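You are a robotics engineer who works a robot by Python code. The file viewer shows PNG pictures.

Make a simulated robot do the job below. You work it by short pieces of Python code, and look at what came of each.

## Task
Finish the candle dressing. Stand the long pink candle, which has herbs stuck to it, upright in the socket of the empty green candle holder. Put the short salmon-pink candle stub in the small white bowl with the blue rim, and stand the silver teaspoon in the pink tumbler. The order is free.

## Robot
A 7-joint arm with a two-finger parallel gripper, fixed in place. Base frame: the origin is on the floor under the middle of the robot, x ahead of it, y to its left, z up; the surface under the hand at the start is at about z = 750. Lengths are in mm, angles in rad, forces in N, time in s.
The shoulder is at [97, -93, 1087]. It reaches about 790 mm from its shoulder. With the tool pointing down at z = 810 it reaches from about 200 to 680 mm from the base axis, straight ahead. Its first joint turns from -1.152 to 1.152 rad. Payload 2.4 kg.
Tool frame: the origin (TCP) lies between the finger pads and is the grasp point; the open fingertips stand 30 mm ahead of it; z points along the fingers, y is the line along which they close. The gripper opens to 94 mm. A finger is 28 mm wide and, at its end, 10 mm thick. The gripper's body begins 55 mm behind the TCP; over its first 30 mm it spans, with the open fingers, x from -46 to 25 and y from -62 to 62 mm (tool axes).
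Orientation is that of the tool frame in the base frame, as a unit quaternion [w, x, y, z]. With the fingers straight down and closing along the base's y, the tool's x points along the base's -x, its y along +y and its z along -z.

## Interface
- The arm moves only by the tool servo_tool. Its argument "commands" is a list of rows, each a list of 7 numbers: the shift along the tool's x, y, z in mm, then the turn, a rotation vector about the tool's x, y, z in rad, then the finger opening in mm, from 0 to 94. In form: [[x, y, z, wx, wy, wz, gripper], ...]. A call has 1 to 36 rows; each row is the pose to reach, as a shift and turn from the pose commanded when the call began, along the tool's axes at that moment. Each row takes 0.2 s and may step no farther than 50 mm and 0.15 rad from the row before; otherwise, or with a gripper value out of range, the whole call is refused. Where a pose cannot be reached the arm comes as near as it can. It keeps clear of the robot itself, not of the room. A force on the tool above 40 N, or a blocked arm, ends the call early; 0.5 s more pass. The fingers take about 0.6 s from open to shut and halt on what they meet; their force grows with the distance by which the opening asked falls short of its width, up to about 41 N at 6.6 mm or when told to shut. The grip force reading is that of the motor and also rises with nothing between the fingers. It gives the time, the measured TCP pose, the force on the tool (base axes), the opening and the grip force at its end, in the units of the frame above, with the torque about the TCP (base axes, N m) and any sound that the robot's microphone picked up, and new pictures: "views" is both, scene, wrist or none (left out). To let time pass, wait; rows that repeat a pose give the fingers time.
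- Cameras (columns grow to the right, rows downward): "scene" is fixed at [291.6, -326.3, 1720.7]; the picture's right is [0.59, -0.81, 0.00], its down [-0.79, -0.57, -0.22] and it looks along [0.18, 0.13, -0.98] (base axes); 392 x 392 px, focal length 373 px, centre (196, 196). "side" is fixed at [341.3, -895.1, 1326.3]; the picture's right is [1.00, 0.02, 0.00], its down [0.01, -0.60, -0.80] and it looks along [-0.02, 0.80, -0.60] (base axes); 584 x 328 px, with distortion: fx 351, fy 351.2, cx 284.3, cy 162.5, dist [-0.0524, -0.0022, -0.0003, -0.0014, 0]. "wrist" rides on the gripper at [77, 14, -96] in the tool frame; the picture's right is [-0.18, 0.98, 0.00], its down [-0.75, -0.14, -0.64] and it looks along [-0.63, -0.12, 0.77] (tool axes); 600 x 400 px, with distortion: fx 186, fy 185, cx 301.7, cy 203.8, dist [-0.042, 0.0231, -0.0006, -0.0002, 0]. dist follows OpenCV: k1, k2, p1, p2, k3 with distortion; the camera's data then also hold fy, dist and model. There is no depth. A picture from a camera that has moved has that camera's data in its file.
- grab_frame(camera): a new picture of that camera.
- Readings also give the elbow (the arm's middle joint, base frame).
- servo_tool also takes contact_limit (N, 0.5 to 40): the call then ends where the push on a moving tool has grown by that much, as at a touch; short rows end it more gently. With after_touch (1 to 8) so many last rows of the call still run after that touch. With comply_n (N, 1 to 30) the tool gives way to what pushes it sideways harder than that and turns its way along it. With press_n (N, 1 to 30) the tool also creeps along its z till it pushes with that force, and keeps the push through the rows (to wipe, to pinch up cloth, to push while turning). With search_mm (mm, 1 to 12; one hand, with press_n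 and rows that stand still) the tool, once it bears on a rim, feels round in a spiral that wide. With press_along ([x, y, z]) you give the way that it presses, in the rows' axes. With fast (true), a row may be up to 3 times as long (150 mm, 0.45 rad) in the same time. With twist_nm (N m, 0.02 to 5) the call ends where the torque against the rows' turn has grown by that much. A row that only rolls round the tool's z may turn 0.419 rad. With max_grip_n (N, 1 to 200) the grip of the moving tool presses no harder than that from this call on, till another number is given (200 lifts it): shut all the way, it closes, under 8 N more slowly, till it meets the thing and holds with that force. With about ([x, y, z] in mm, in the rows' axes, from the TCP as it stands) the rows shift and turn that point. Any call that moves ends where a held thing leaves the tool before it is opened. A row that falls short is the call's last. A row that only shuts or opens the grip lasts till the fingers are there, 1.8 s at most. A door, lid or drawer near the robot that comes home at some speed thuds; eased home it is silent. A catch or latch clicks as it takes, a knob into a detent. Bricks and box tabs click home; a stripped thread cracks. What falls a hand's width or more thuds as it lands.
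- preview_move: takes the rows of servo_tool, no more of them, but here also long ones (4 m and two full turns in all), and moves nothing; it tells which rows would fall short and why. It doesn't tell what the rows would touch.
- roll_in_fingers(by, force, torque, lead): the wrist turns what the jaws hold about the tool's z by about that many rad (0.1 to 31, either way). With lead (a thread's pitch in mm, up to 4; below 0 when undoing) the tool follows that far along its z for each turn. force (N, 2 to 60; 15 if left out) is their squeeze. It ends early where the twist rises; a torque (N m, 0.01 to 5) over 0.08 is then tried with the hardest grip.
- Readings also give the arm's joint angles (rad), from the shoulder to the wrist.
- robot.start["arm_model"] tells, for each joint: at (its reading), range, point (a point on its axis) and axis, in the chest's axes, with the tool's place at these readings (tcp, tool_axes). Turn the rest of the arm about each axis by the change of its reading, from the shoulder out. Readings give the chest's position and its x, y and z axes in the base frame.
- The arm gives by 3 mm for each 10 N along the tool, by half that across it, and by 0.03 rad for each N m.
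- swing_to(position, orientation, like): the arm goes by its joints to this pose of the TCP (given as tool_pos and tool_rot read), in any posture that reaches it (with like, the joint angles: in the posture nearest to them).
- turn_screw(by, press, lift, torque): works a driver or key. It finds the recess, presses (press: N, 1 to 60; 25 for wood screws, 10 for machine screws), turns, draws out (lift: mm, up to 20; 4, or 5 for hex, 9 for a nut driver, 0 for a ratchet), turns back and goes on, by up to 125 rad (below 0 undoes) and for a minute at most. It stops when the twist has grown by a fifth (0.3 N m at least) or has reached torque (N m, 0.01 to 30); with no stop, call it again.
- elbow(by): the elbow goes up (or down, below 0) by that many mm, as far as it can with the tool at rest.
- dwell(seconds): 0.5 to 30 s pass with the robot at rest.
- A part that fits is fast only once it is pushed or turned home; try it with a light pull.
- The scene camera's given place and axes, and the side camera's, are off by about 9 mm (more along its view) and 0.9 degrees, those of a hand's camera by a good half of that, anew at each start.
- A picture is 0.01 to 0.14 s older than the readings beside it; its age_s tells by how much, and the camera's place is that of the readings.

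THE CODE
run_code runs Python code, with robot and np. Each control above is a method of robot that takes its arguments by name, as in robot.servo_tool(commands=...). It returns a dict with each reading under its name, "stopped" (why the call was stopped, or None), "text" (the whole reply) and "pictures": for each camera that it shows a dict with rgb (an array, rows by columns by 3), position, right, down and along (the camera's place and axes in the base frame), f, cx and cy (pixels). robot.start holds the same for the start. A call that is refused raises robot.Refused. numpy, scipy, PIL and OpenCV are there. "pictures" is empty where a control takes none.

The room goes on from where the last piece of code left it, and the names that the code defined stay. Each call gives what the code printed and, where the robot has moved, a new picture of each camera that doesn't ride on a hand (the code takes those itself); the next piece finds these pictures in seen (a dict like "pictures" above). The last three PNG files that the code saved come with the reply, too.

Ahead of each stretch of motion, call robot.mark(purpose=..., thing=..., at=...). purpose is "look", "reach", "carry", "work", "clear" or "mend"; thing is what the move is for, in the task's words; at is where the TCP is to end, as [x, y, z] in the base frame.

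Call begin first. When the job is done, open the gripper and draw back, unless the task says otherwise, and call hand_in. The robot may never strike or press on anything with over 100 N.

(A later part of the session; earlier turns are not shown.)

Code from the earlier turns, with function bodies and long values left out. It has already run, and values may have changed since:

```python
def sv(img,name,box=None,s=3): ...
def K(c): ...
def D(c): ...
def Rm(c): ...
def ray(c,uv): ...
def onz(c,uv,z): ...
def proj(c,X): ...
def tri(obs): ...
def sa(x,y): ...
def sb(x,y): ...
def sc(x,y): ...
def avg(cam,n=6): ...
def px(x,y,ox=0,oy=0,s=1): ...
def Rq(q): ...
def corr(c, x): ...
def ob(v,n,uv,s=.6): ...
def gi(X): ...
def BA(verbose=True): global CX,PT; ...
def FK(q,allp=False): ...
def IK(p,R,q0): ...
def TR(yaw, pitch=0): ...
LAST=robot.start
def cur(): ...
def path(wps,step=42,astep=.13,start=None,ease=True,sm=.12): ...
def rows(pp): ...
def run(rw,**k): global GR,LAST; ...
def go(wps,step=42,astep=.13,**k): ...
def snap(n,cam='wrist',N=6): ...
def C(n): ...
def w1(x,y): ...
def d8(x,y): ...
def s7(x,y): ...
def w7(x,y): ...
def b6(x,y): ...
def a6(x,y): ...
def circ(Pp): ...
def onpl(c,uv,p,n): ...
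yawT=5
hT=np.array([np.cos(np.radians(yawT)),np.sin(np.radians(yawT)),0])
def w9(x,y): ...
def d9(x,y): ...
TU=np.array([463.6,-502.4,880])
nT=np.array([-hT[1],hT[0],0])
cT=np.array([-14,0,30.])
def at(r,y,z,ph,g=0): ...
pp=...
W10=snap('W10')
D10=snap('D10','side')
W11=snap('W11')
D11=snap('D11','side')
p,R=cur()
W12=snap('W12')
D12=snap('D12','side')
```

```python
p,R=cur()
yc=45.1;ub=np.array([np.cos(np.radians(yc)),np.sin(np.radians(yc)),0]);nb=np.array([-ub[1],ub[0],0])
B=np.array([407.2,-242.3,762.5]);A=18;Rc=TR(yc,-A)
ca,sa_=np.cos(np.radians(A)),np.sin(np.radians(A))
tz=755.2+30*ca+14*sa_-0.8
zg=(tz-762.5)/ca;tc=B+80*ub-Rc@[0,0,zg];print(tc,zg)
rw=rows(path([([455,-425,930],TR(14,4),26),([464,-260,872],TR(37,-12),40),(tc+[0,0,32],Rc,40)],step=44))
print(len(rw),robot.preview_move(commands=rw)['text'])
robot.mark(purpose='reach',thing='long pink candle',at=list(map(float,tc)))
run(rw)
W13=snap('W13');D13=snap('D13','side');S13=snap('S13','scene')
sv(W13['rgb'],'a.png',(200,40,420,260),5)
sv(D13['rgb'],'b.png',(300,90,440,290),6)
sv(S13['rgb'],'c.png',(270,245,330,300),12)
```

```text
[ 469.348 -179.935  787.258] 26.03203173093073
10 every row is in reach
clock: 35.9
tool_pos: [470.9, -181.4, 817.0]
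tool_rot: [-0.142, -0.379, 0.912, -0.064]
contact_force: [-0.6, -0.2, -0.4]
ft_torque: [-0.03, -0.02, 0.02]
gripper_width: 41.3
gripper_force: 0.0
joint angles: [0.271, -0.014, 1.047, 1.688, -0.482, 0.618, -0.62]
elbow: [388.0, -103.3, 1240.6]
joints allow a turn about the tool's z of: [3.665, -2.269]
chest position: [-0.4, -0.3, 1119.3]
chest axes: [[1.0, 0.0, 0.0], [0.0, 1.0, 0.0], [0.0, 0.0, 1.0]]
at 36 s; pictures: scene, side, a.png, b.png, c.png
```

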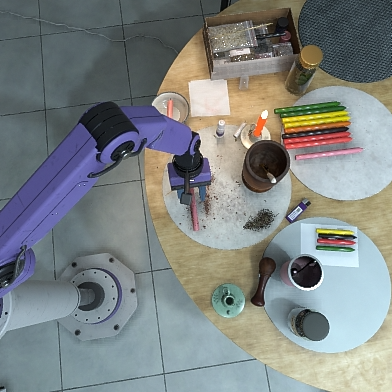

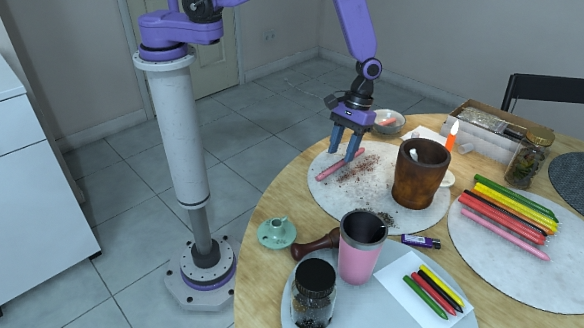

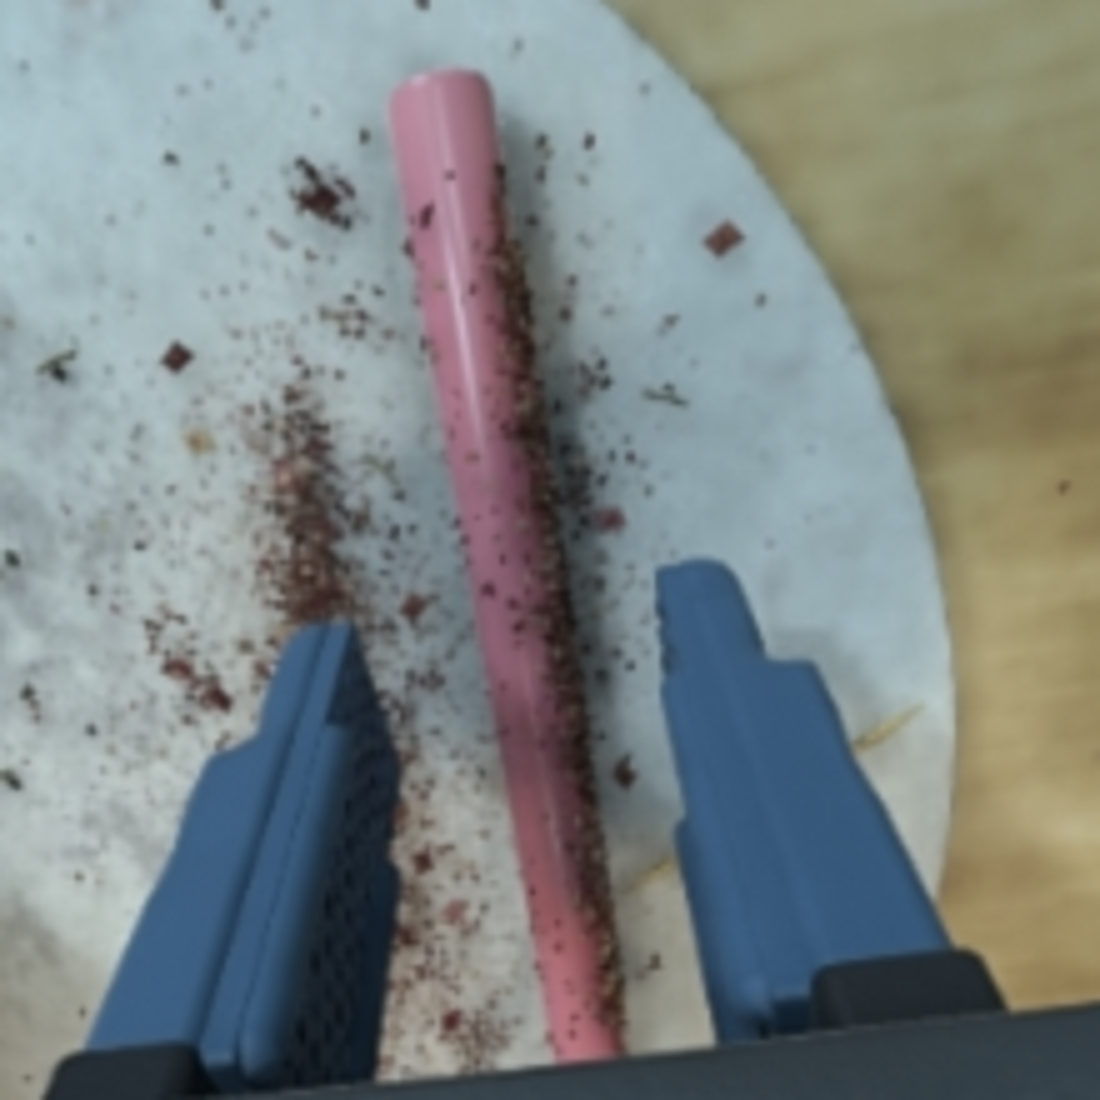

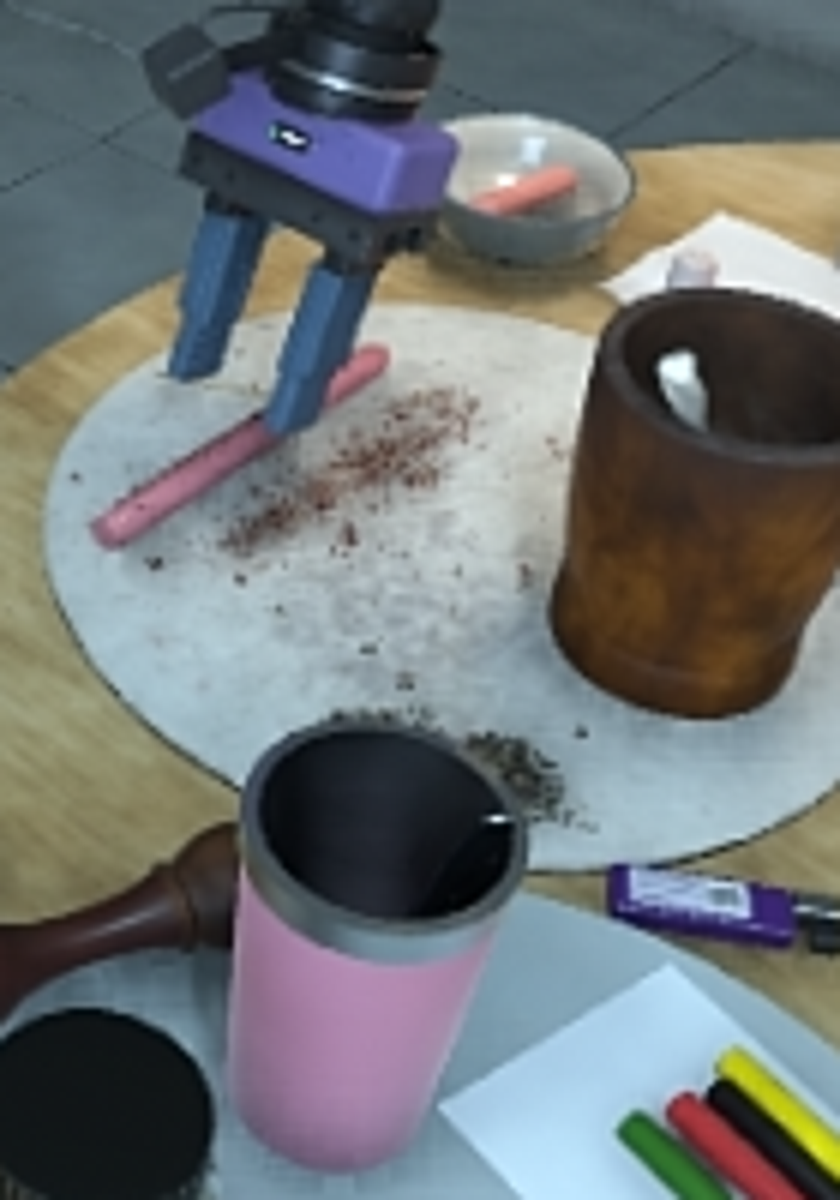

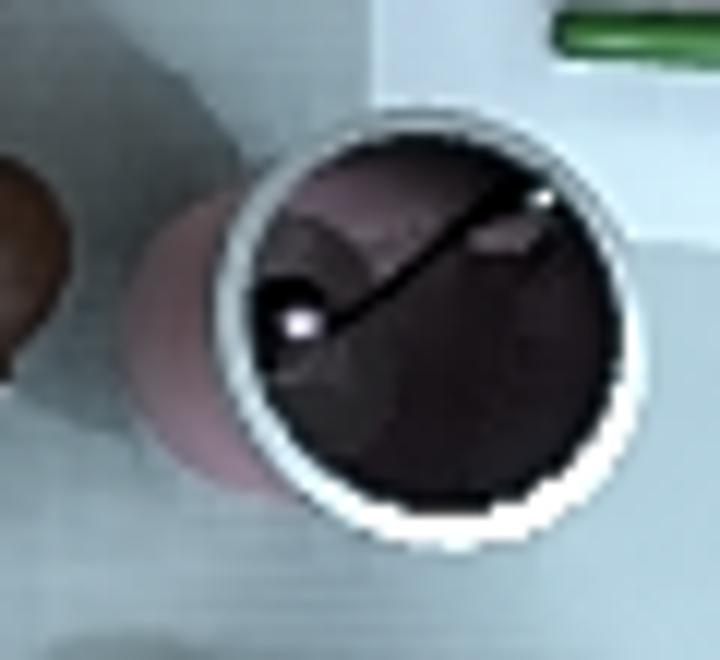

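```python
p,R=cur();c=C('W13')
M=[]
for a,b in [((390,110),(495,98)),((444,430),(547,415)),((501,760),(594,745)),((548,1020),(624,1010))]:
    X,Y=onz(c,w9(*a),762.5),onz(c,w9(*b),762.5);M.append((X+Y)/2);print((M[-1]-B)@ub,(M[-1]-B)@nb,(Y-X)@nb)
print(R.T@(W13['position']-p),(p-B)@nb)
off=float(np.clip((M[2]-B)@nb,-2,2))
g=tc+off*nb;g[2]=788.2
rw=rows(path([(g,Rc,34)],step=16))
rw.append(rw[-1][:6]+[0])
robot.mark(purpose='reach',thing='long pink candle',at=list(map(float,g)))
run(rw,max_grip_n=30)
W14=snap('W14');D14=snap('D14','side')
sv(W14['rgb'],'a.png',(200,0,420,260),4)
sv(D14['rgb'],'b.png',(290,80,440,210),8)
```

```text
0.26865372168348717 -0.15870121558794487 15.353521030881671
44.076558374227055 -0.242244871410404 16.807670619720113
100.85305538758492 -0.8285517781205342 17.24608762486168
158.36987574654358 -1.9159254492964426 15.822211231116212
[ 76.243  15.154 -97.411] -2.1336690087208017
clock: 38.5
tool_pos: [467.7, -180.8, 788.7]
tool_rot: [-0.148, -0.375, 0.913, -0.058]
contact_force: [0.0, -1.0, -0.5]
ft_torque: [0.04, 0.01, 0.04]
gripper_width: 14.7
gripper_force: 24.8
joint angles: [0.271, -0.012, 1.141, 1.628, -0.496, 0.602, -0.599]
elbow: [394.1, -106.9, 1215.6]
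joints allow a turn about the tool's z of: [3.665, -2.443]
chest position: [-0.4, -0.3, 1119.3]
chest axes: [[1.0, 0.0, 0.0], [0.0, 1.0, 0.0], [0.0, 0.0, 1.0]]
at 39 s; pictures: scene, side, a.png, b.png
```

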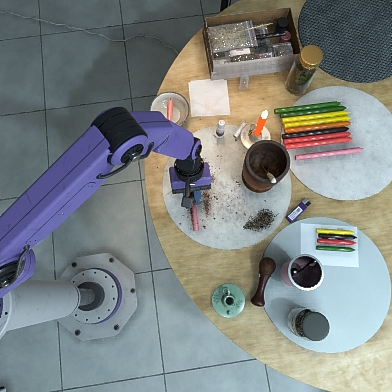

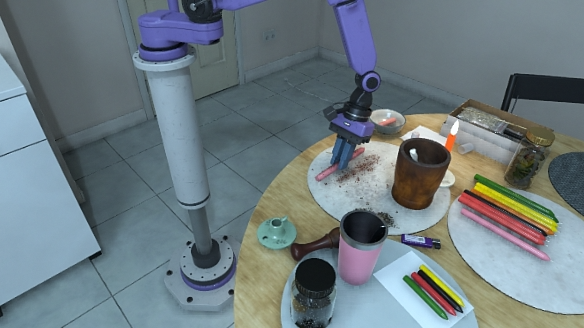

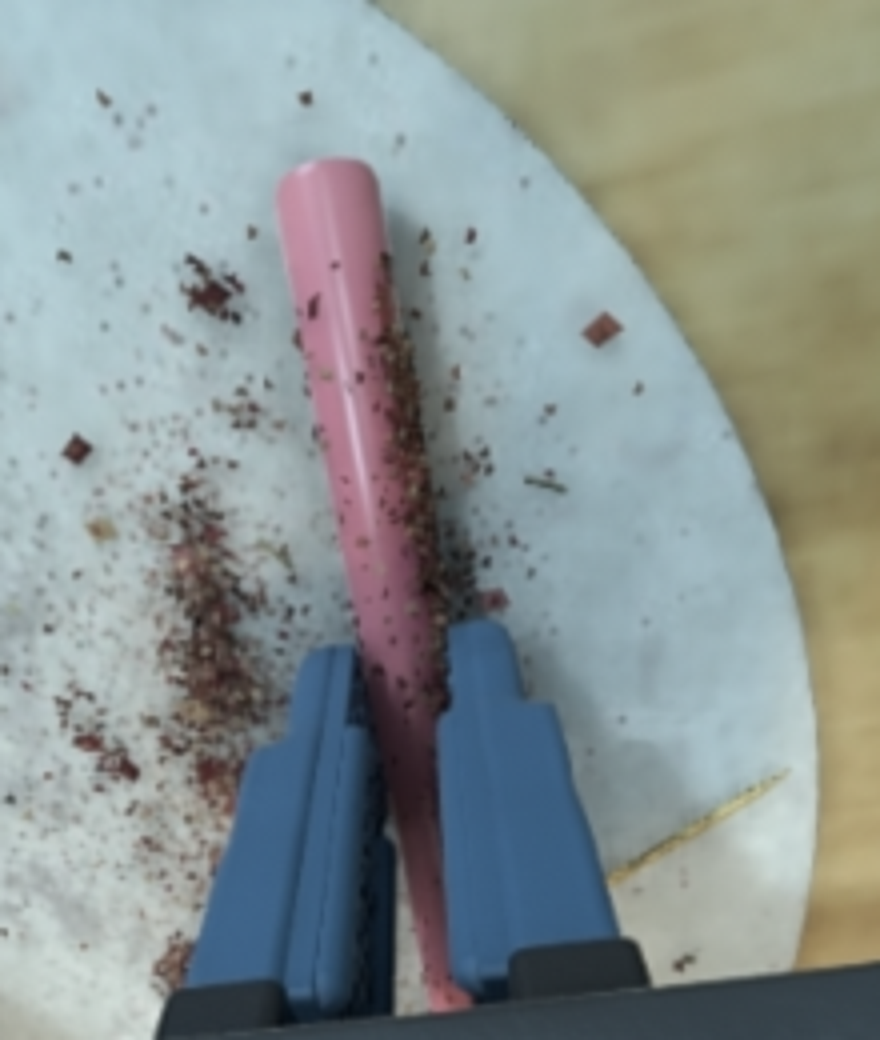

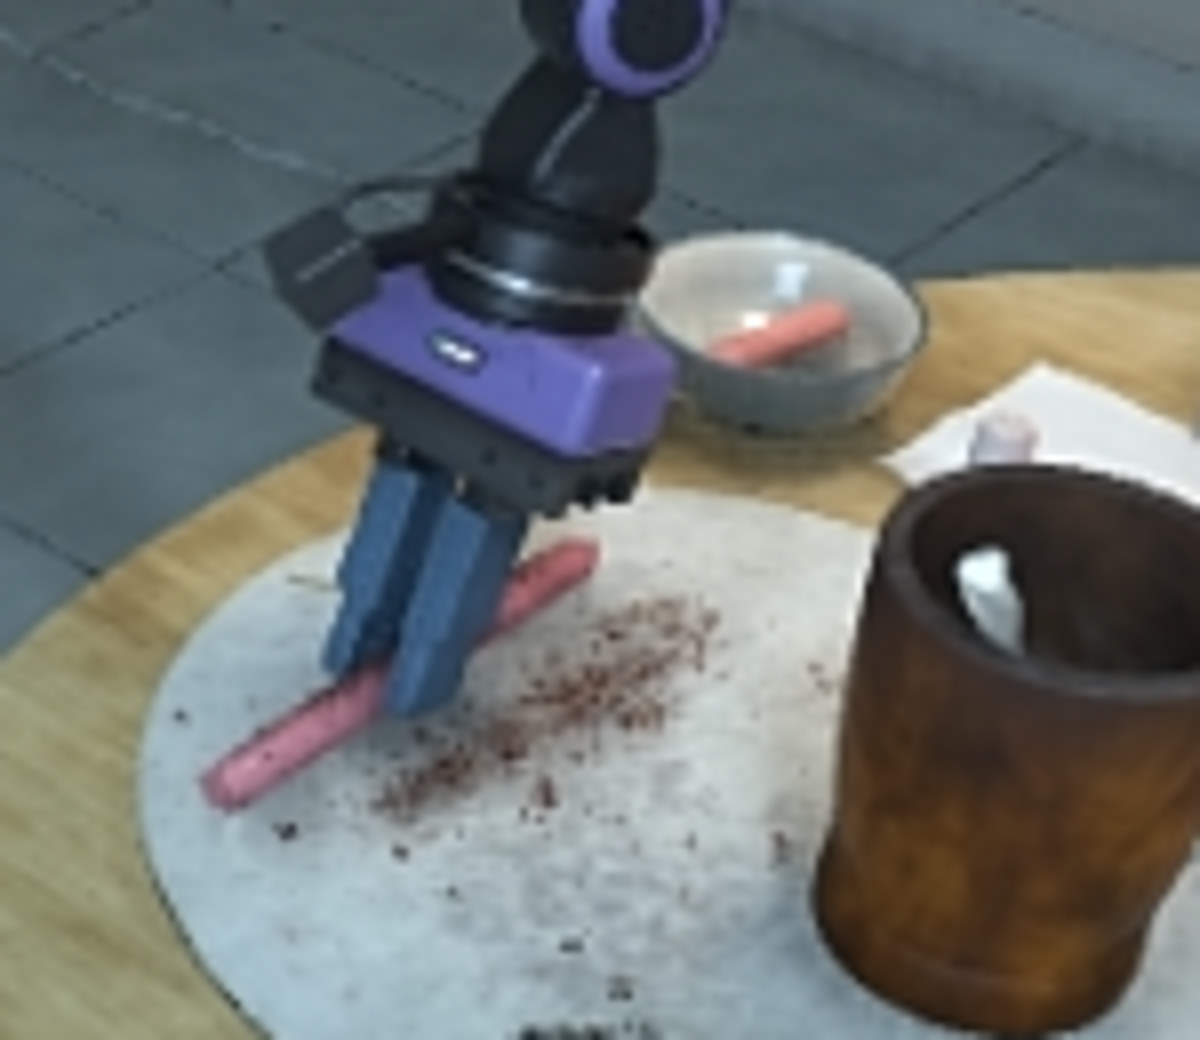

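```python
p,R=cur();c=C('W14')
def w14(x,y): return px(x,y,200,0,4)
Bm=(onz(c,w14(276,200),762.5)+onz(c,w14(381,185),762.5))/2;print(Bm,onz(c,w14(327,158),770))
bT=R.T@(B-p);bT[1]=0;aT=R.T@ub;print(R.T@(B-p),aT)
SK=np.array([313.6,-411.4,786.])
def plan(yaw):
    Rp=TR(yaw,72);hv=SK+[0,0,12]-Rp@bT
    return path([(p+[-6,-8,42],TR(42,-12),0),([400,-275,890],TR(22+yaw/2,22),0),(hv+[18,28,14],TR(yaw+3,62),0),(hv,Rp,0)],step=36,astep=.12)
for yaw in (5,-10,-25):
    pp=plan(yaw);q=np.array(LAST['joint angles']);print(yaw,len(pp))
    for a,b,g in pp:
        q,e=IK(a,b,q);print(a.round(),(a+b@bT).round(),(a+b@[105,14,-100]).round(),q.round(2),round(e,1))
    print(robot.preview_move(commands=rows(pp))['text'])
```

```text
[ 406.915 -242.256  762.5  ] [ 405.252 -242.109  770.   ]
[73.677 -1.424 51.948] [-0.949  0.009 -0.314]
5 17
[ 467. -182.  800.] [ 405. -242.  771.] [ 406. -222.  926.] [ 0.28 -0.01  1.09  1.67 -0.47  0.58 -0.62] 0.0
[ 463. -187.  826.] [ 401. -243.  792.] [ 395. -231.  947.] [ 0.3   0.    0.99  1.75 -0.39  0.55 -0.7 ] 0.0
[ 456. -197.  845.] [ 395. -248.  802.] [ 375. -244.  957.] [ 0.35  0.02  0.9   1.85 -0.26  0.46 -0.82] 0.0
[ 447. -210.  859.] [ 387. -255.  809.] [ 354. -259.  961.] [ 0.42  0.01  0.83  1.93 -0.07  0.38 -1.  ] 0.0
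[ 436. -226.  871.] [ 379. -265.  813.] [ 332. -275.  962.] [ 0.51 -0.02  0.77  2.    0.2   0.32 -1.27] 0.0
[ 424. -243.  880.] [ 370. -276.  816.] [ 311. -291.  959.] [ 0.63 -0.06  0.74  2.05  0.57  0.3  -1.63] 0.0
[ 411. -260.  887.] [ 362. -286.  816.] [ 289. -306.  952.] [ 0.72 -0.07  0.72  2.09  0.94  0.32 -2.02] 0.0
[ 399. -277.  890.] [ 355. -297.  814.] [ 269. -320.  942.] [ 0.76 -0.02  0.72  2.12  1.22  0.39 -2.33] 0.0
[ 385. -293.  892.] [ 349. -309.  811.] [ 249. -332.  929.] [ 0.78  0.07  0.73  2.16  1.45  0.47 -2.63] 0.0
[ 370. -310.  894.] [ 342. -322.  809.] [ 230. -343.  915.] [ 0.82  0.15  0.75  2.18  1.57  0.58 -2.82] 0.0
[ 355. -327.  896.] [ 335. -335.  808.] [ 212. -355.  901.] [ 0.87  0.2   0.79  2.19  1.63  0.7  -2.93] 0.0
[ 339. -344.  897.] [ 328. -349.  808.] [ 195. -366.  887.] [ 0.89  0.29  0.84  2.18  1.62  0.81 -3.  ] 0.0
[ 324. -362.  898.] [ 322. -364.  808.] [ 181. -377.  872.] [ 0.77  0.57  0.91  2.11  1.52  0.94 -3.  ] 0.0
[ 310. -380.  898.] [ 317. -379.  808.] [ 170. -387.  857.] [ 0.76  0.67  0.97  2.04  1.48  1.05 -3.  ] 0.0
[ 297. -397.  895.] [ 315. -395.  806.] [ 163. -399.  839.] [ 0.74  0.77  1.06  1.95  1.45  1.17 -3.  ] 0.0
[ 290. -409.  887.] [ 314. -407.  800.] [ 160. -408.  822.] [ 0.73  0.83  1.14  1.87  1.44  1.24 -3.  ] 0.0
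[ 287. -414.  884.] [ 314. -411.  798.] [ 159. -411.  815.] [ 0.73  0.84  1.17  1.84  1.44  1.27 -3.  ] 0.0
every row is in reach
-10 18
[ 467. -182.  800.] [ 405. -242.  771.] [ 406. -222.  926.] [ 0.28 -0.01  1.09  1.67 -0.47  0.58 -0.62] 0.0
[ 463. -187.  826.] [ 401. -244.  792.] [ 395. -231.  947.] [ 0.3   0.    0.99  1.75 -0.39  0.55 -0.7 ] 0.0
[ 456. -197.  844.] [ 394. -247.  802.] [ 375. -241.  957.] [ 0.34  0.02  0.91  1.84 -0.27  0.46 -0.79] 0.0
[ 448. -209.  858.] [ 386. -253.  808.] [ 355. -253.  961.] [ 0.4   0.02  0.84  1.92 -0.12  0.38 -0.92] 0.0
[ 438. -223.  869.] [ 378. -260.  813.] [ 334. -264.  962.] [ 0.48  0.    0.78  1.99  0.1   0.32 -1.12] 0.0
[ 428. -238.  878.] [ 371. -269.  815.] [ 314. -276.  960.] [ 0.59 -0.05  0.74  2.05  0.44  0.27 -1.42] 0.0
[ 416. -253.  885.] [ 363. -277.  816.] [ 294. -288.  955.] [ 0.71 -0.12  0.71  2.1   0.85  0.26 -1.81] 0.0
[ 405. -269.  889.] [ 356. -286.  815.] [ 275. -297.  948.] [ 0.78 -0.11  0.7   2.14  1.23  0.3  -2.18] 0.0
[ 393. -283.  891.] [ 351. -295.  813.] [ 257. -305.  937.] [ 0.79 -0.02  0.7   2.19  1.57  0.37 -2.55] 0.0
[ 380. -297.  893.] [ 345. -307.  811.] [ 239. -311.  924.] [ 0.79  0.08  0.71  2.24  1.8   0.47 -2.83] 0.0
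[ 366. -312.  895.] [ 339. -319.  809.] [ 222. -318.  911.] [ 0.78  0.2   0.74  2.28  1.9   0.59 -3.  ] 0.0
[ 352. -326.  896.] [ 333. -331.  808.] [ 206. -324.  898.] [ 0.47  0.75  0.79  2.22  1.74  0.71 -3.  ] 0.0
[ 337. -341.  897.] [ 327. -345.  808.] [ 193. -331.  884.] [ 0.35  1.    0.85  2.15  1.67  0.82 -3.  ] 0.0
[ 323. -357.  898.] [ 322. -359.  808.] [ 181. -337.  871.] [ 0.3   1.16  0.91  2.09  1.64  0.93 -3.  ] 0.0
[ 310. -373.  898.] [ 318. -374.  808.] [ 173. -345.  857.] [ 0.29  1.25  0.98  2.04  1.64  1.03 -3.  ] 0.0
[ 298. -390.  895.] [ 315. -393.  806.] [ 167. -357.  839.] [ 0.27  1.33  1.06  1.95  1.63  1.14 -3.  ] 0.0
[ 290. -402.  887.] [ 314. -406.  800.] [ 165. -367.  822.] [ 0.26  1.38  1.14  1.87  1.62  1.22 -3.  ] 0.0
[ 287. -407.  884.] [ 314. -411.  798.] [ 164. -371.  815.] [ 0.26  1.39  1.17  1.84  1.62  1.25 -3.  ] 0.0
every row is in reach
-25 19
[ 466. -182.  800.] [ 405. -242.  772.] [ 406. -222.  926.] [ 0.28 -0.01  1.09  1.67 -0.47  0.58 -0.62] 0.0
[ 463. -187.  827.] [ 401. -244.  793.] [ 394. -231.  948.] [ 0.3   0.    0.99  1.76 -0.38  0.55 -0.7 ] 0.0
[ 456. -196.  843.] [ 394. -246.  802.] [ 375. -240.  957.] [ 0.34  0.02  0.91  1.84 -0.29  0.47 -0.76] 0.0
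[ 449. -208.  856.] [ 386. -251.  808.] [ 356. -248.  961.] [ 0.39  0.03  0.84  1.91 -0.16  0.39 -0.85] 0.0
[ 440. -220.  867.] [ 378. -256.  813.] [ 336. -256.  963.] [ 0.45  0.02  0.79  1.98  0.02  0.32 -0.99] 0.0
[ 431. -234.  876.] [ 371. -263.  815.] [ 317. -264.  961.] [ 0.54 -0.02  0.75  2.04  0.3   0.26 -1.22] 0.0
[ 421. -248.  882.] [ 364. -270.  816.] [ 298. -272.  958.] [ 0.69 -0.14  0.72  2.09  0.7   0.22 -1.56] 0.0
[ 410. -262.  887.] [ 357. -277.  816.] [ 281. -279.  951.] [ 0.87 -0.31  0.7   2.13  1.17  0.22 -1.95] 0.0
[ 400. -275.  890.] [ 352. -283.  814.] [ 265. -283.  943.] [ 1.01 -0.42  0.7   2.15  1.58  0.26 -2.3 ] 0.0
[ 389. -288.  892.] [ 348. -293.  812.] [ 249. -286.  932.] [ 1.1  -0.47  0.7   2.22  2.06  0.33 -2.76] 0.0
[ 377. -300.  894.] [ 343. -304.  810.] [ 234. -288.  920.] [ 1.12 -0.42  0.71  2.28  2.31  0.46 -3.  ] 1.6
[ 364. -312.  895.] [ 338. -315.  809.] [ 221. -289.  908.] [ 1.12 -0.33  0.71  2.31  2.29  0.56 -3.  ] 16.2
[ 351. -325.  896.] [ 333. -327.  808.] [ 209. -292.  895.] [ 1.12 -0.24  0.72  2.33  2.28  0.66 -3.  ] 29.4
[ 338. -338.  897.] [ 328. -340.  808.] [ 199. -295.  883.] [ 1.12 -0.15  0.74  2.34  2.26  0.77 -3.  ] 41.1
[ 325. -351.  898.] [ 324. -354.  808.] [ 192. -299.  870.] [ 1.12 -0.06  0.77  2.34  2.25  0.87 -3.  ] 50.8
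[ 312. -366.  898.] [ 319. -370.  808.] [ 187. -305.  857.] [-0.1   1.62  0.98  2.02  1.91  0.99 -3.  ] 0.0
[ 300. -383.  895.] [ 316. -390.  806.] [ 182. -317.  840.] [-0.14  1.71  1.06  1.94  1.92  1.1  -3.  ] 0.0
[ 292. -395.  887.] [ 314. -405.  800.] [ 180. -329.  822.] [-0.17  1.76  1.14  1.86  1.92  1.18 -3.  ] 0.0
[ 289. -400.  884.] [ 314. -411.  798.] [ 180. -334.  815.] [-0.17  1.78  1.17  1.83  1.92  1.2  -3.  ] 0.0
every row is in reach
at 39 s; pictures: scene, side
```

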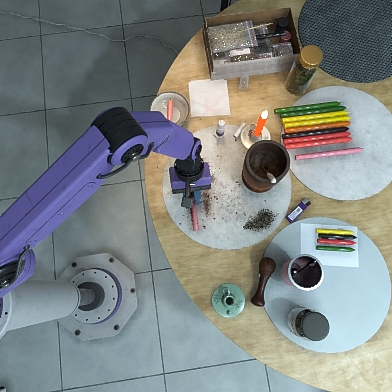

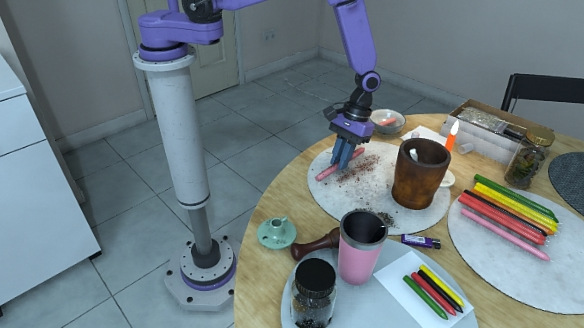

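```python
def plan(yaw):
    Rp=TR(yaw,72);hv=SK+[0,0,12]-Rp@bT
    return path([(p+[-6,-8,42],TR(44,-12),0),([398,-285,890],TR(22+yaw/2,20),0),(hv+[20,26,14],TR(yaw+1,62),0),(hv,Rp,0)],step=36,astep=.12)
for yaw in (30,42):
    pp=plan(yaw);q=np.array(LAST['joint angles']);print(yaw,len(pp))
    a,b,g=pp[-1];h=np.array([np.cos(np.radians(yaw)),np.sin(np.radians(yaw)),0])
    for a,b,g in pp+[(a-[0,0,40],b,0),(a-[0,0,10]-70*h,b,0)]:
        q,e=IK(a,b,q);print(a.round(),(a+b@bT).round(),(a+b@[105,14,-100]).round(),q.round(2),round(e,1))
    print(FK(q,True)[2][3].round(),FK(q,True)[2][5].round())
    print(robot.preview_move(commands=rows(pp))['text'])
```

```text
30 16
[ 467. -182.  800.] [ 406. -242.  771.] [ 406. -222.  926.] [ 0.28 -0.01  1.09  1.67 -0.47  0.58 -0.62] 0.0
[ 463. -187.  826.] [ 403. -245.  792.] [ 396. -233.  947.] [ 0.31 -0.    0.99  1.76 -0.4   0.54 -0.72] 0.0
[ 455. -199.  846.] [ 397. -253.  803.] [ 376. -252.  958.] [ 0.37  0.01  0.89  1.85 -0.24  0.45 -0.9 ] 0.0
[ 443. -218.  863.] [ 388. -267.  811.] [ 354. -276.  962.] [ 0.46 -0.    0.82  1.93 -0.01  0.38 -1.17] 0.0
[ 428. -240.  876.] [ 377. -283.  816.] [ 330. -303.  963.] [ 0.57 -0.03  0.77  1.98  0.3   0.36 -1.52] 0.0
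[ 413. -263.  885.] [ 366. -300.  818.] [ 306. -329.  958.] [ 0.68 -0.03  0.74  2.01  0.61  0.39 -1.89] 0.0
[ 399. -284.  890.] [ 357. -315.  816.] [ 285. -353.  949.] [ 0.75 -0.    0.74  2.02  0.84  0.46 -2.18] 0.0
[ 385. -302.  892.] [ 351. -328.  813.] [ 265. -373.  935.] [ 0.81  0.04  0.76  2.02  1.01  0.55 -2.41] 0.0
[ 372. -321.  894.] [ 344. -341.  810.] [ 247. -391.  921.] [ 0.87  0.09  0.79  2.01  1.1   0.65 -2.57] 0.0
[ 358. -339.  896.] [ 338. -353.  809.] [ 230. -408.  906.] [ 0.92  0.13  0.84  1.97  1.14  0.77 -2.67] 0.0
[ 344. -356.  897.] [ 333. -365.  808.] [ 215. -424.  891.] [ 0.98  0.16  0.9   1.92  1.16  0.89 -2.74] 0.0
[ 330. -374.  898.] [ 327. -376.  808.] [ 201. -439.  875.] [ 1.03  0.18  0.96  1.85  1.16  1.02 -2.77] 0.0
[ 316. -392.  898.] [ 322. -388.  808.] [ 190. -452.  859.] [ 1.09  0.19  1.04  1.77  1.15  1.15 -2.79] 0.0
[ 303. -409.  895.] [ 318. -400.  806.] [ 180. -465.  840.] [ 1.12  0.22  1.13  1.67  1.14  1.27 -2.8 ] 0.0
[ 294. -420.  887.] [ 315. -408.  800.] [ 175. -473.  822.] [ 1.12  0.27  1.21  1.57  1.14  1.36 -2.8 ] 0.0
[ 291. -425.  884.] [ 314. -411.  798.] [ 173. -476.  815.] [ 1.12  0.28  1.24  1.54  1.14  1.4  -2.8 ] 0.0
[ 291. -425.  844.] [ 314. -411.  758.] [ 173. -476.  775.] [ 1.12  0.28  1.37  1.43  1.14  1.39 -2.82] 0.0
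[ 230. -460.  874.] [ 253. -446.  788.] [ 112. -511.  805.] [ 1.12  0.43  1.33  1.35  0.99  1.5  -2.74] 0.0
[  64. -410. 1164.] [  67. -554.  935.]
every row is in reach
42 16
[ 467. -182.  800.] [ 406. -242.  771.] [ 406. -222.  926.] [ 0.28 -0.01  1.09  1.67 -0.47  0.58 -0.62] 0.0
[ 463. -187.  826.] [ 403. -245.  792.] [ 396. -232.  947.] [ 0.3  -0.    0.99  1.76 -0.4   0.54 -0.72] 0.0
[ 455. -199.  846.] [ 398. -254.  803.] [ 378. -253.  958.] [ 0.37  0.    0.89  1.85 -0.24  0.45 -0.92] 0.0
[ 442. -217.  863.] [ 389. -268.  811.] [ 357. -280.  962.] [ 0.46 -0.01  0.82  1.93  0.    0.39 -1.22] 0.0
[ 428. -240.  876.] [ 379. -286.  816.] [ 334. -309.  963.] [ 0.58 -0.03  0.77  1.97  0.3   0.38 -1.59] 0.0
[ 413. -263.  885.] [ 369. -304.  818.] [ 312. -339.  958.] [ 0.68 -0.03  0.75  2.    0.58  0.42 -1.94] 0.0
[ 398. -285.  890.] [ 361. -320.  816.] [ 292. -365.  948.] [ 0.76 -0.    0.75  1.99  0.78  0.5  -2.21] 0.0
[ 385. -304.  892.] [ 354. -333.  813.] [ 274. -388.  935.] [ 0.82  0.04  0.78  1.97  0.89  0.61 -2.41] 0.0
[ 372. -323.  894.] [ 347. -345.  810.] [ 258. -410.  921.] [ 0.88  0.07  0.82  1.93  0.95  0.73 -2.53] 0.0
[ 359. -341.  896.] [ 341. -358.  809.] [ 243. -430.  906.] [ 0.94  0.1   0.88  1.86  0.97  0.86 -2.61] 0.0
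[ 345. -360.  897.] [ 336. -369.  808.] [ 230. -449.  890.] [ 1.    0.12  0.94  1.79  0.97  0.99 -2.66] 0.0
[ 332. -378.  898.] [ 330. -380.  808.] [ 218. -466.  874.] [ 1.05  0.13  1.02  1.69  0.97  1.13 -2.69] 0.0
[ 319. -396.  898.] [ 324. -391.  808.] [ 207. -481.  859.] [ 1.1   0.14  1.1   1.58  0.97  1.27 -2.7 ] 0.0
[ 306. -414.  895.] [ 319. -402.  806.] [ 198. -494.  840.] [ 1.12  0.19  1.2   1.45  0.97  1.41 -2.7 ] 0.0
[ 297. -425.  887.] [ 315. -409.  800.] [ 192. -502.  822.] [ 1.12  0.22  1.29  1.35  0.97  1.5  -2.7 ] 0.0
[ 294. -429.  884.] [ 314. -411.  798.] [ 190. -504.  815.] [ 1.12  0.24  1.32  1.3   0.97  1.53 -2.7 ] 0.0
[ 294. -429.  844.] [ 314. -411.  758.] [ 190. -504.  775.] [ 1.12  0.24  1.45  1.19  0.98  1.53 -2.71] 0.0
[ 242. -476.  874.] [ 262. -458.  788.] [ 138. -551.  805.] [ 1.12  0.36  1.46  1.    0.87  1.69 -2.6 ] 0.0
[  85. -412. 1126.] [ 102. -602.  935.]
every row is in reach
at 39 s; pictures: scene, side
```

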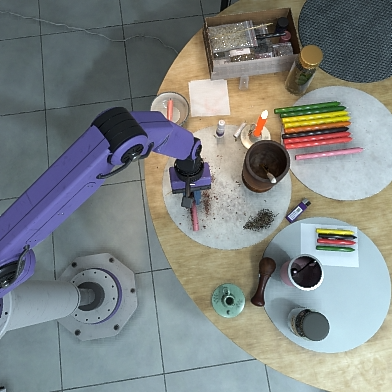

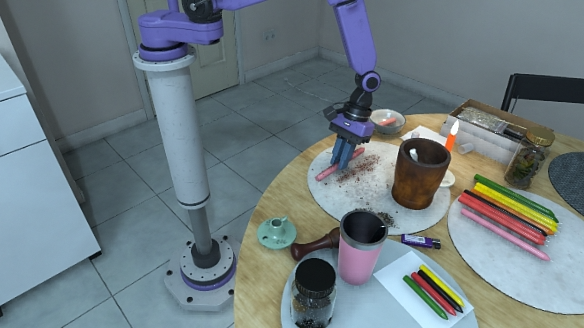

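```python
yawC=33;pp=plan(yawC);rw=rows(pp);print(robot.preview_move(commands=rw)['text'])
robot.mark(purpose='carry',thing='long pink candle',at=list(map(float,pp[-1][0]-[0,0,36])))
run(rw)
W15=snap('W15');D15=snap('D15','side');S15=snap('S15','scene')
sv(W15['rgb'],'a.png',(200,0,420,260),4)
sv(D15['rgb'],'b.png',(210,100,330,260),7)
sv(S15['rgb'],'c.png',(190,260,270,340),11)
```

```text
every row is in reach
clock: 42.1
tool_pos: [294.4, -426.7, 882.2]
tool_rot: [0.563, -0.232, 0.775, 0.17]
contact_force: [-0.3, -1.2, -0.2]
ft_torque: [0.02, -0.02, 0.03]
gripper_width: 14.6
gripper_force: 24.7
joint angles: [0.92, 0.518, 1.293, 1.398, 1.033, 1.475, -2.735]
elbow: [119.8, -391.7, 1174.0]
joints allow a turn about the tool's z of: [5.76, -0.175]
chest position: [-0.4, -0.3, 1119.3]
chest axes: [[1.0, 0.0, 0.0], [0.0, 1.0, 0.0], [0.0, 0.0, 1.0]]
at 42 s; pictures: scene, side, a.png, b.png, c.png
```

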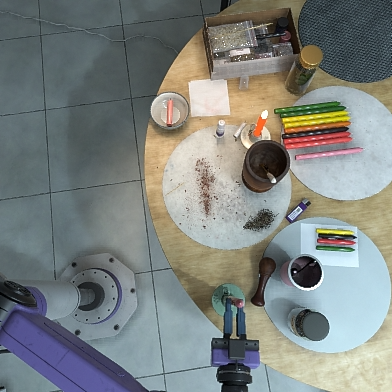

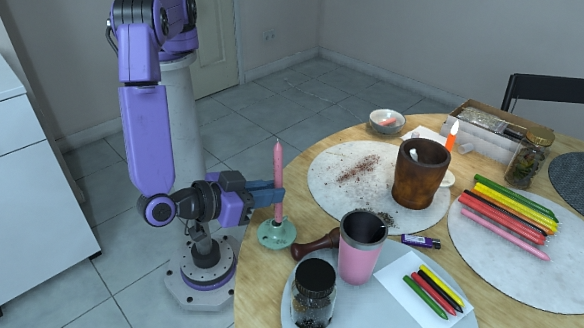

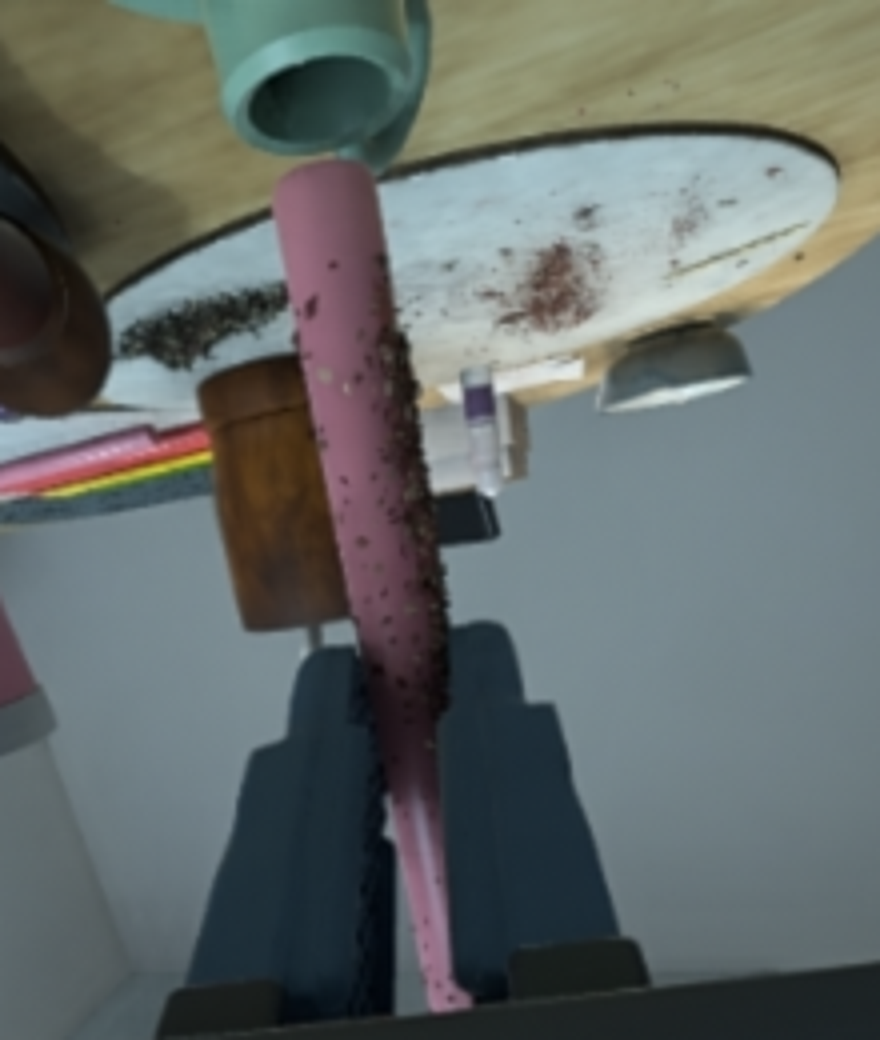

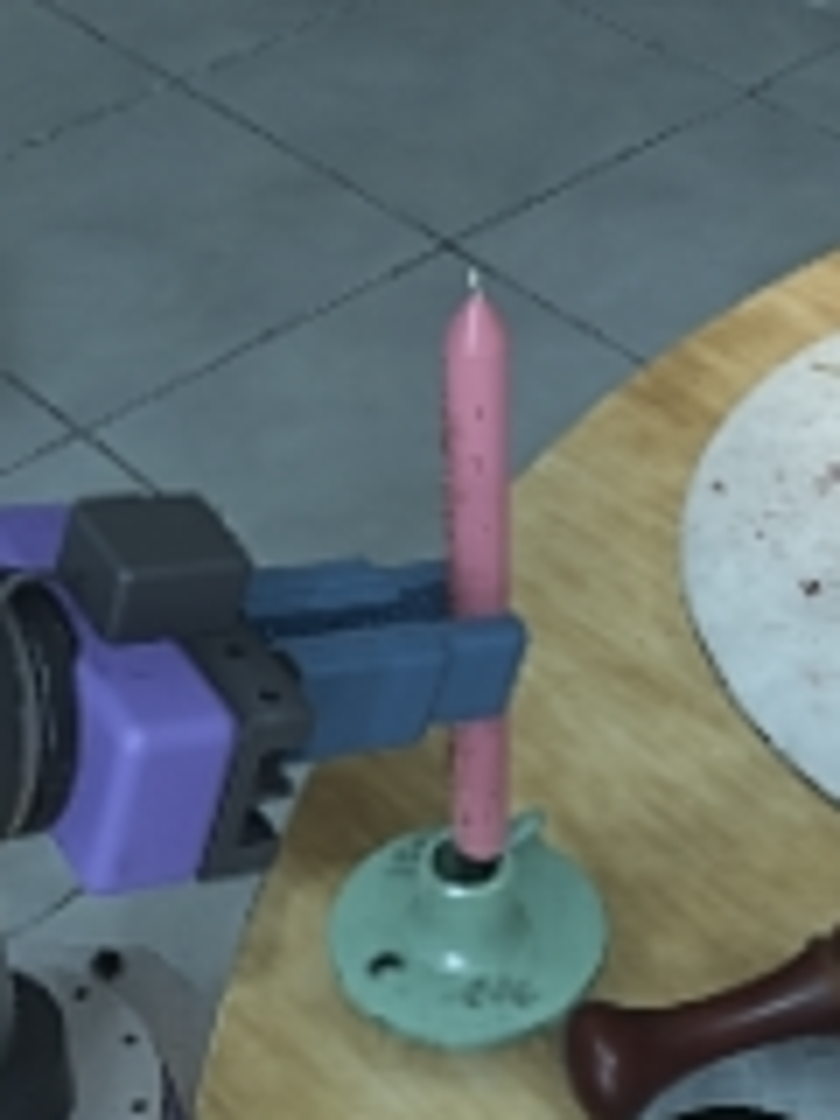

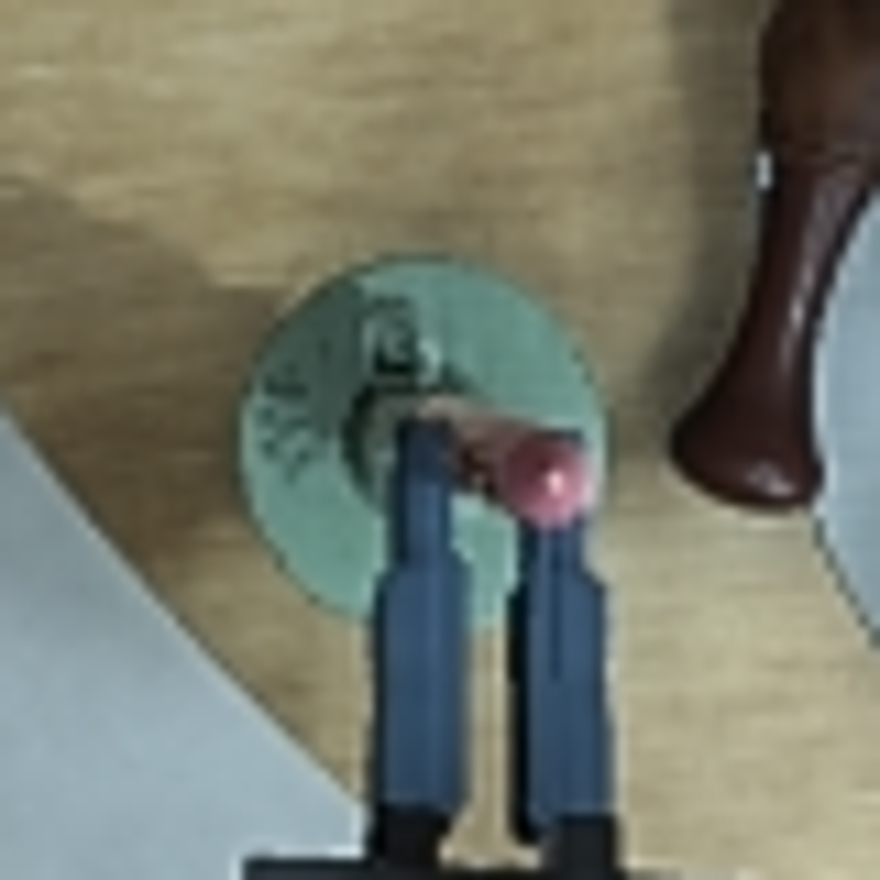

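```python
p,R=cur();c=C('W15');d=C('D15');s=C('S15')
def d15(x,y): return px(x,y,210,100,7)
print('socket',tri([(c,w14(321,99)),(d,d8(252,700))]),tri([(c,w14(321,99)),(d,d8(252,700)),(s,s7(419,1056))]))
def plane(c,u1,u2):
    o,a=ray(c,u1);_,b=ray(c,u2);n=np.cross(a,b);n/=np.linalg.norm(n);return n,n@o
def axis_at(pls,z):
    A_=np.array([n[:2] for n,_ in pls]);b=np.array([e-n[2]*z for n,e in pls]);return np.linalg.solve(A_,b)
pls=[plane(c,w14(326.5,200),w14(396,570)),plane(d,d15(481,835),d15(477,350))]
for z in (786,797,880,980): print(z,axis_at(pls,z))
print('model',p+R@bT,R@aT,'tip',tri([(d,d15(476,292)),(s,px(552,482,190,260,11))]))
print(R.T@(W15['position']-p),FK(LAST['joint angles'])[0])
sv(W15['rgb'],'a.png',(245,0,325,80),12)
sv(np.hstack([D15['rgb'][195:240,260:295],D14['rgb'][195:240,260:295]]),'b.png',None,20)
```

```text
socket (array([ 313.16 , -411.148,  787.069]), [array([-1., -1.]), array([-0. , -0.3])]) (array([ 313.387, -411.68 ,  787.35 ]), [array([-1.9, -0.2]), array([ 0.1, -0.2]), array([-0.3,  0. ])])
786 [ 317.699 -410.259]
797 [ 317.648 -410.188]
880 [ 317.268 -409.653]
980 [ 316.811 -409.008]
model [ 316.565 -411.837  796.091] [-0.008  0.002  1.   ] tip (array([ 316.752, -411.99 ,  985.518]), [array([-0.,  0.]), array([ 0., -0.])])
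[ 75.088  14.518 -96.256] [ 294.27  -427.061  882.164]
at 42 s; pictures: a.png, b.png
```

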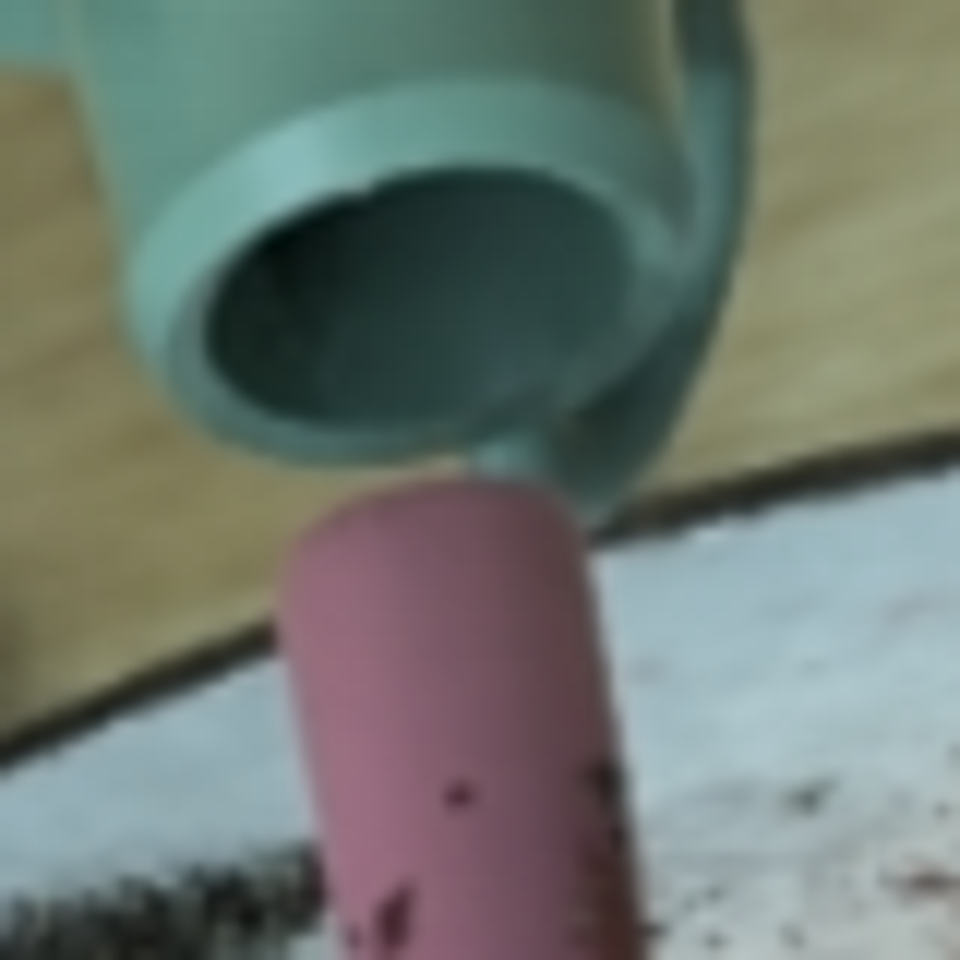

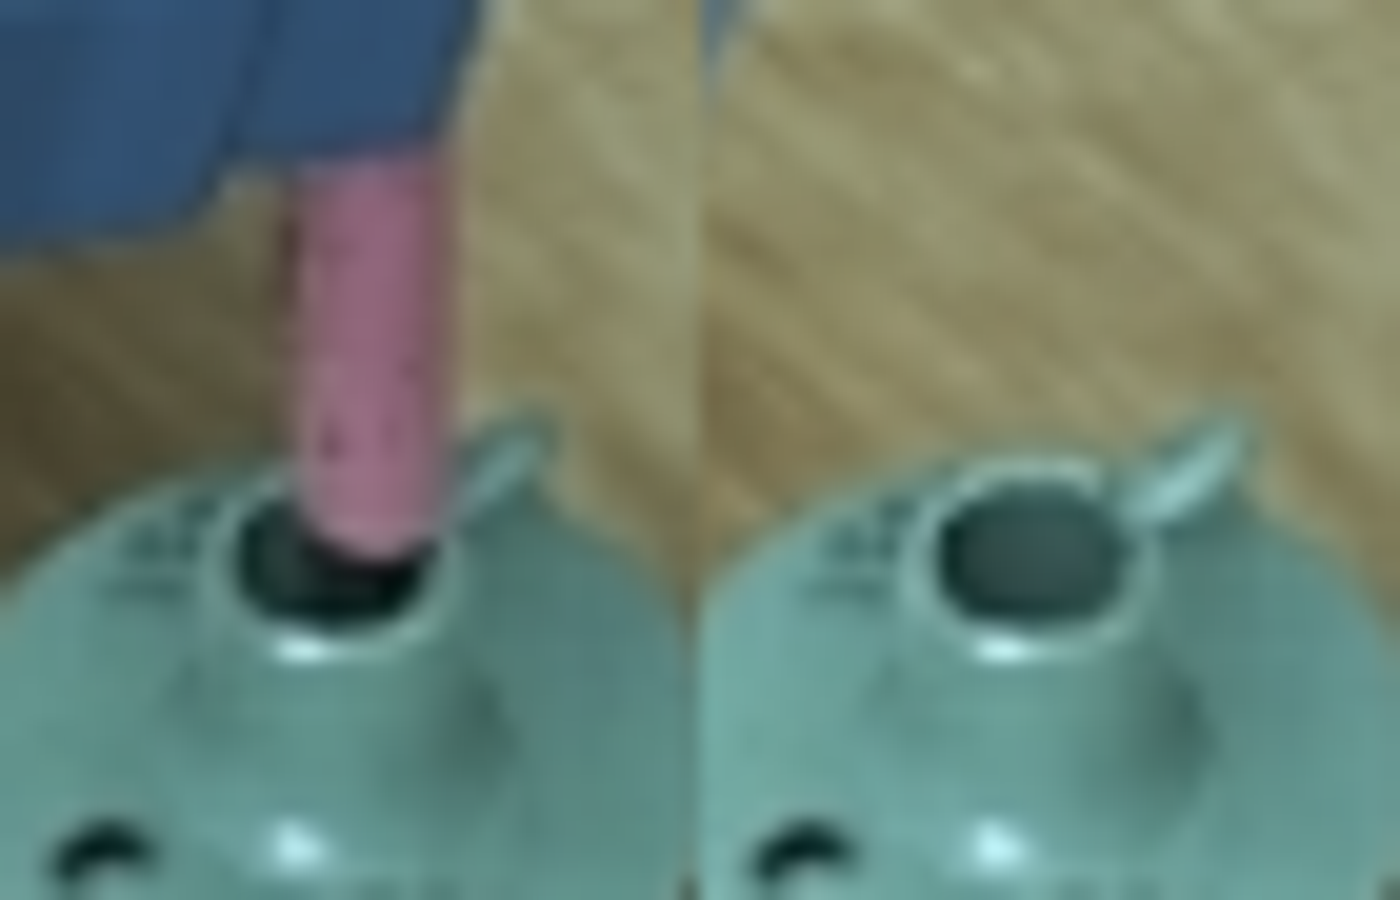

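```python
def a12(x,y): return px(x,y,245,0,12)
def b20(x,y): return px(x,y,260,195,20)
def offs(c,d,cw,cd,sw,sd_):
    pls=[plane(c,*cw),plane(d,*cd)];e=[]
    for (n,k),cam,u in zip(pls,(c,d),(sw,sd_)):
        o,r=ray(cam,u);X=o+r*((SK-o)@r);e.append(n@X-k)
    return np.linalg.solve(np.array([n[:2] for n,_ in pls]),e),e
dv,e=offs(c,d,(a12(440,600),w14(396,570)),(b20(374,480),d15(477,350)),a12(420,296),b20(333,553));print(dv,e)
assert np.linalg.norm(dv)<7
dv=np.r_[dv,0]
robot.mark(purpose='carry',thing='long pink candle',at=list(map(float,p+dv-[0,0,35])))
run(rows([(p+dv*.6-[0,0,2],R,0),(p+dv-[0,0,5],R,0),(p+dv-[0,0,7],R,0)]))
W16=snap('W16');D16=snap('D16','side')
sv(W16['rgb'],'a.png',(245,0,325,80),12)
sv(np.hstack([D16['rgb'][195:240,260:295],D14['rgb'][195:240,260:295]]),'b.png',None,20)
```

```text
[-4.206 -0.4  ] [np.float64(-1.6672540156663445), np.float64(-4.219952414309432)]
clock: 43.2
tool_pos: [291.2, -426.6, 876.4]
tool_rot: [0.562, -0.232, 0.775, 0.17]
contact_force: [0.0, 0.3, -0.4]
ft_torque: [-0.02, 0.05, -0.01]
gripper_width: 14.6
gripper_force: 24.2
joint angles: [0.927, 0.518, 1.311, 1.388, 1.028, 1.471, -2.742]
elbow: [116.5, -393.6, 1168.2]
joints allow a turn about the tool's z of: [5.76, -0.175]
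chest position: [-0.4, -0.3, 1119.3]
chest axes: [[1.0, 0.0, 0.0], [0.0, 1.0, 0.0], [0.0, 0.0, 1.0]]
at 43 s; pictures: scene, side, a.png, b.png
```

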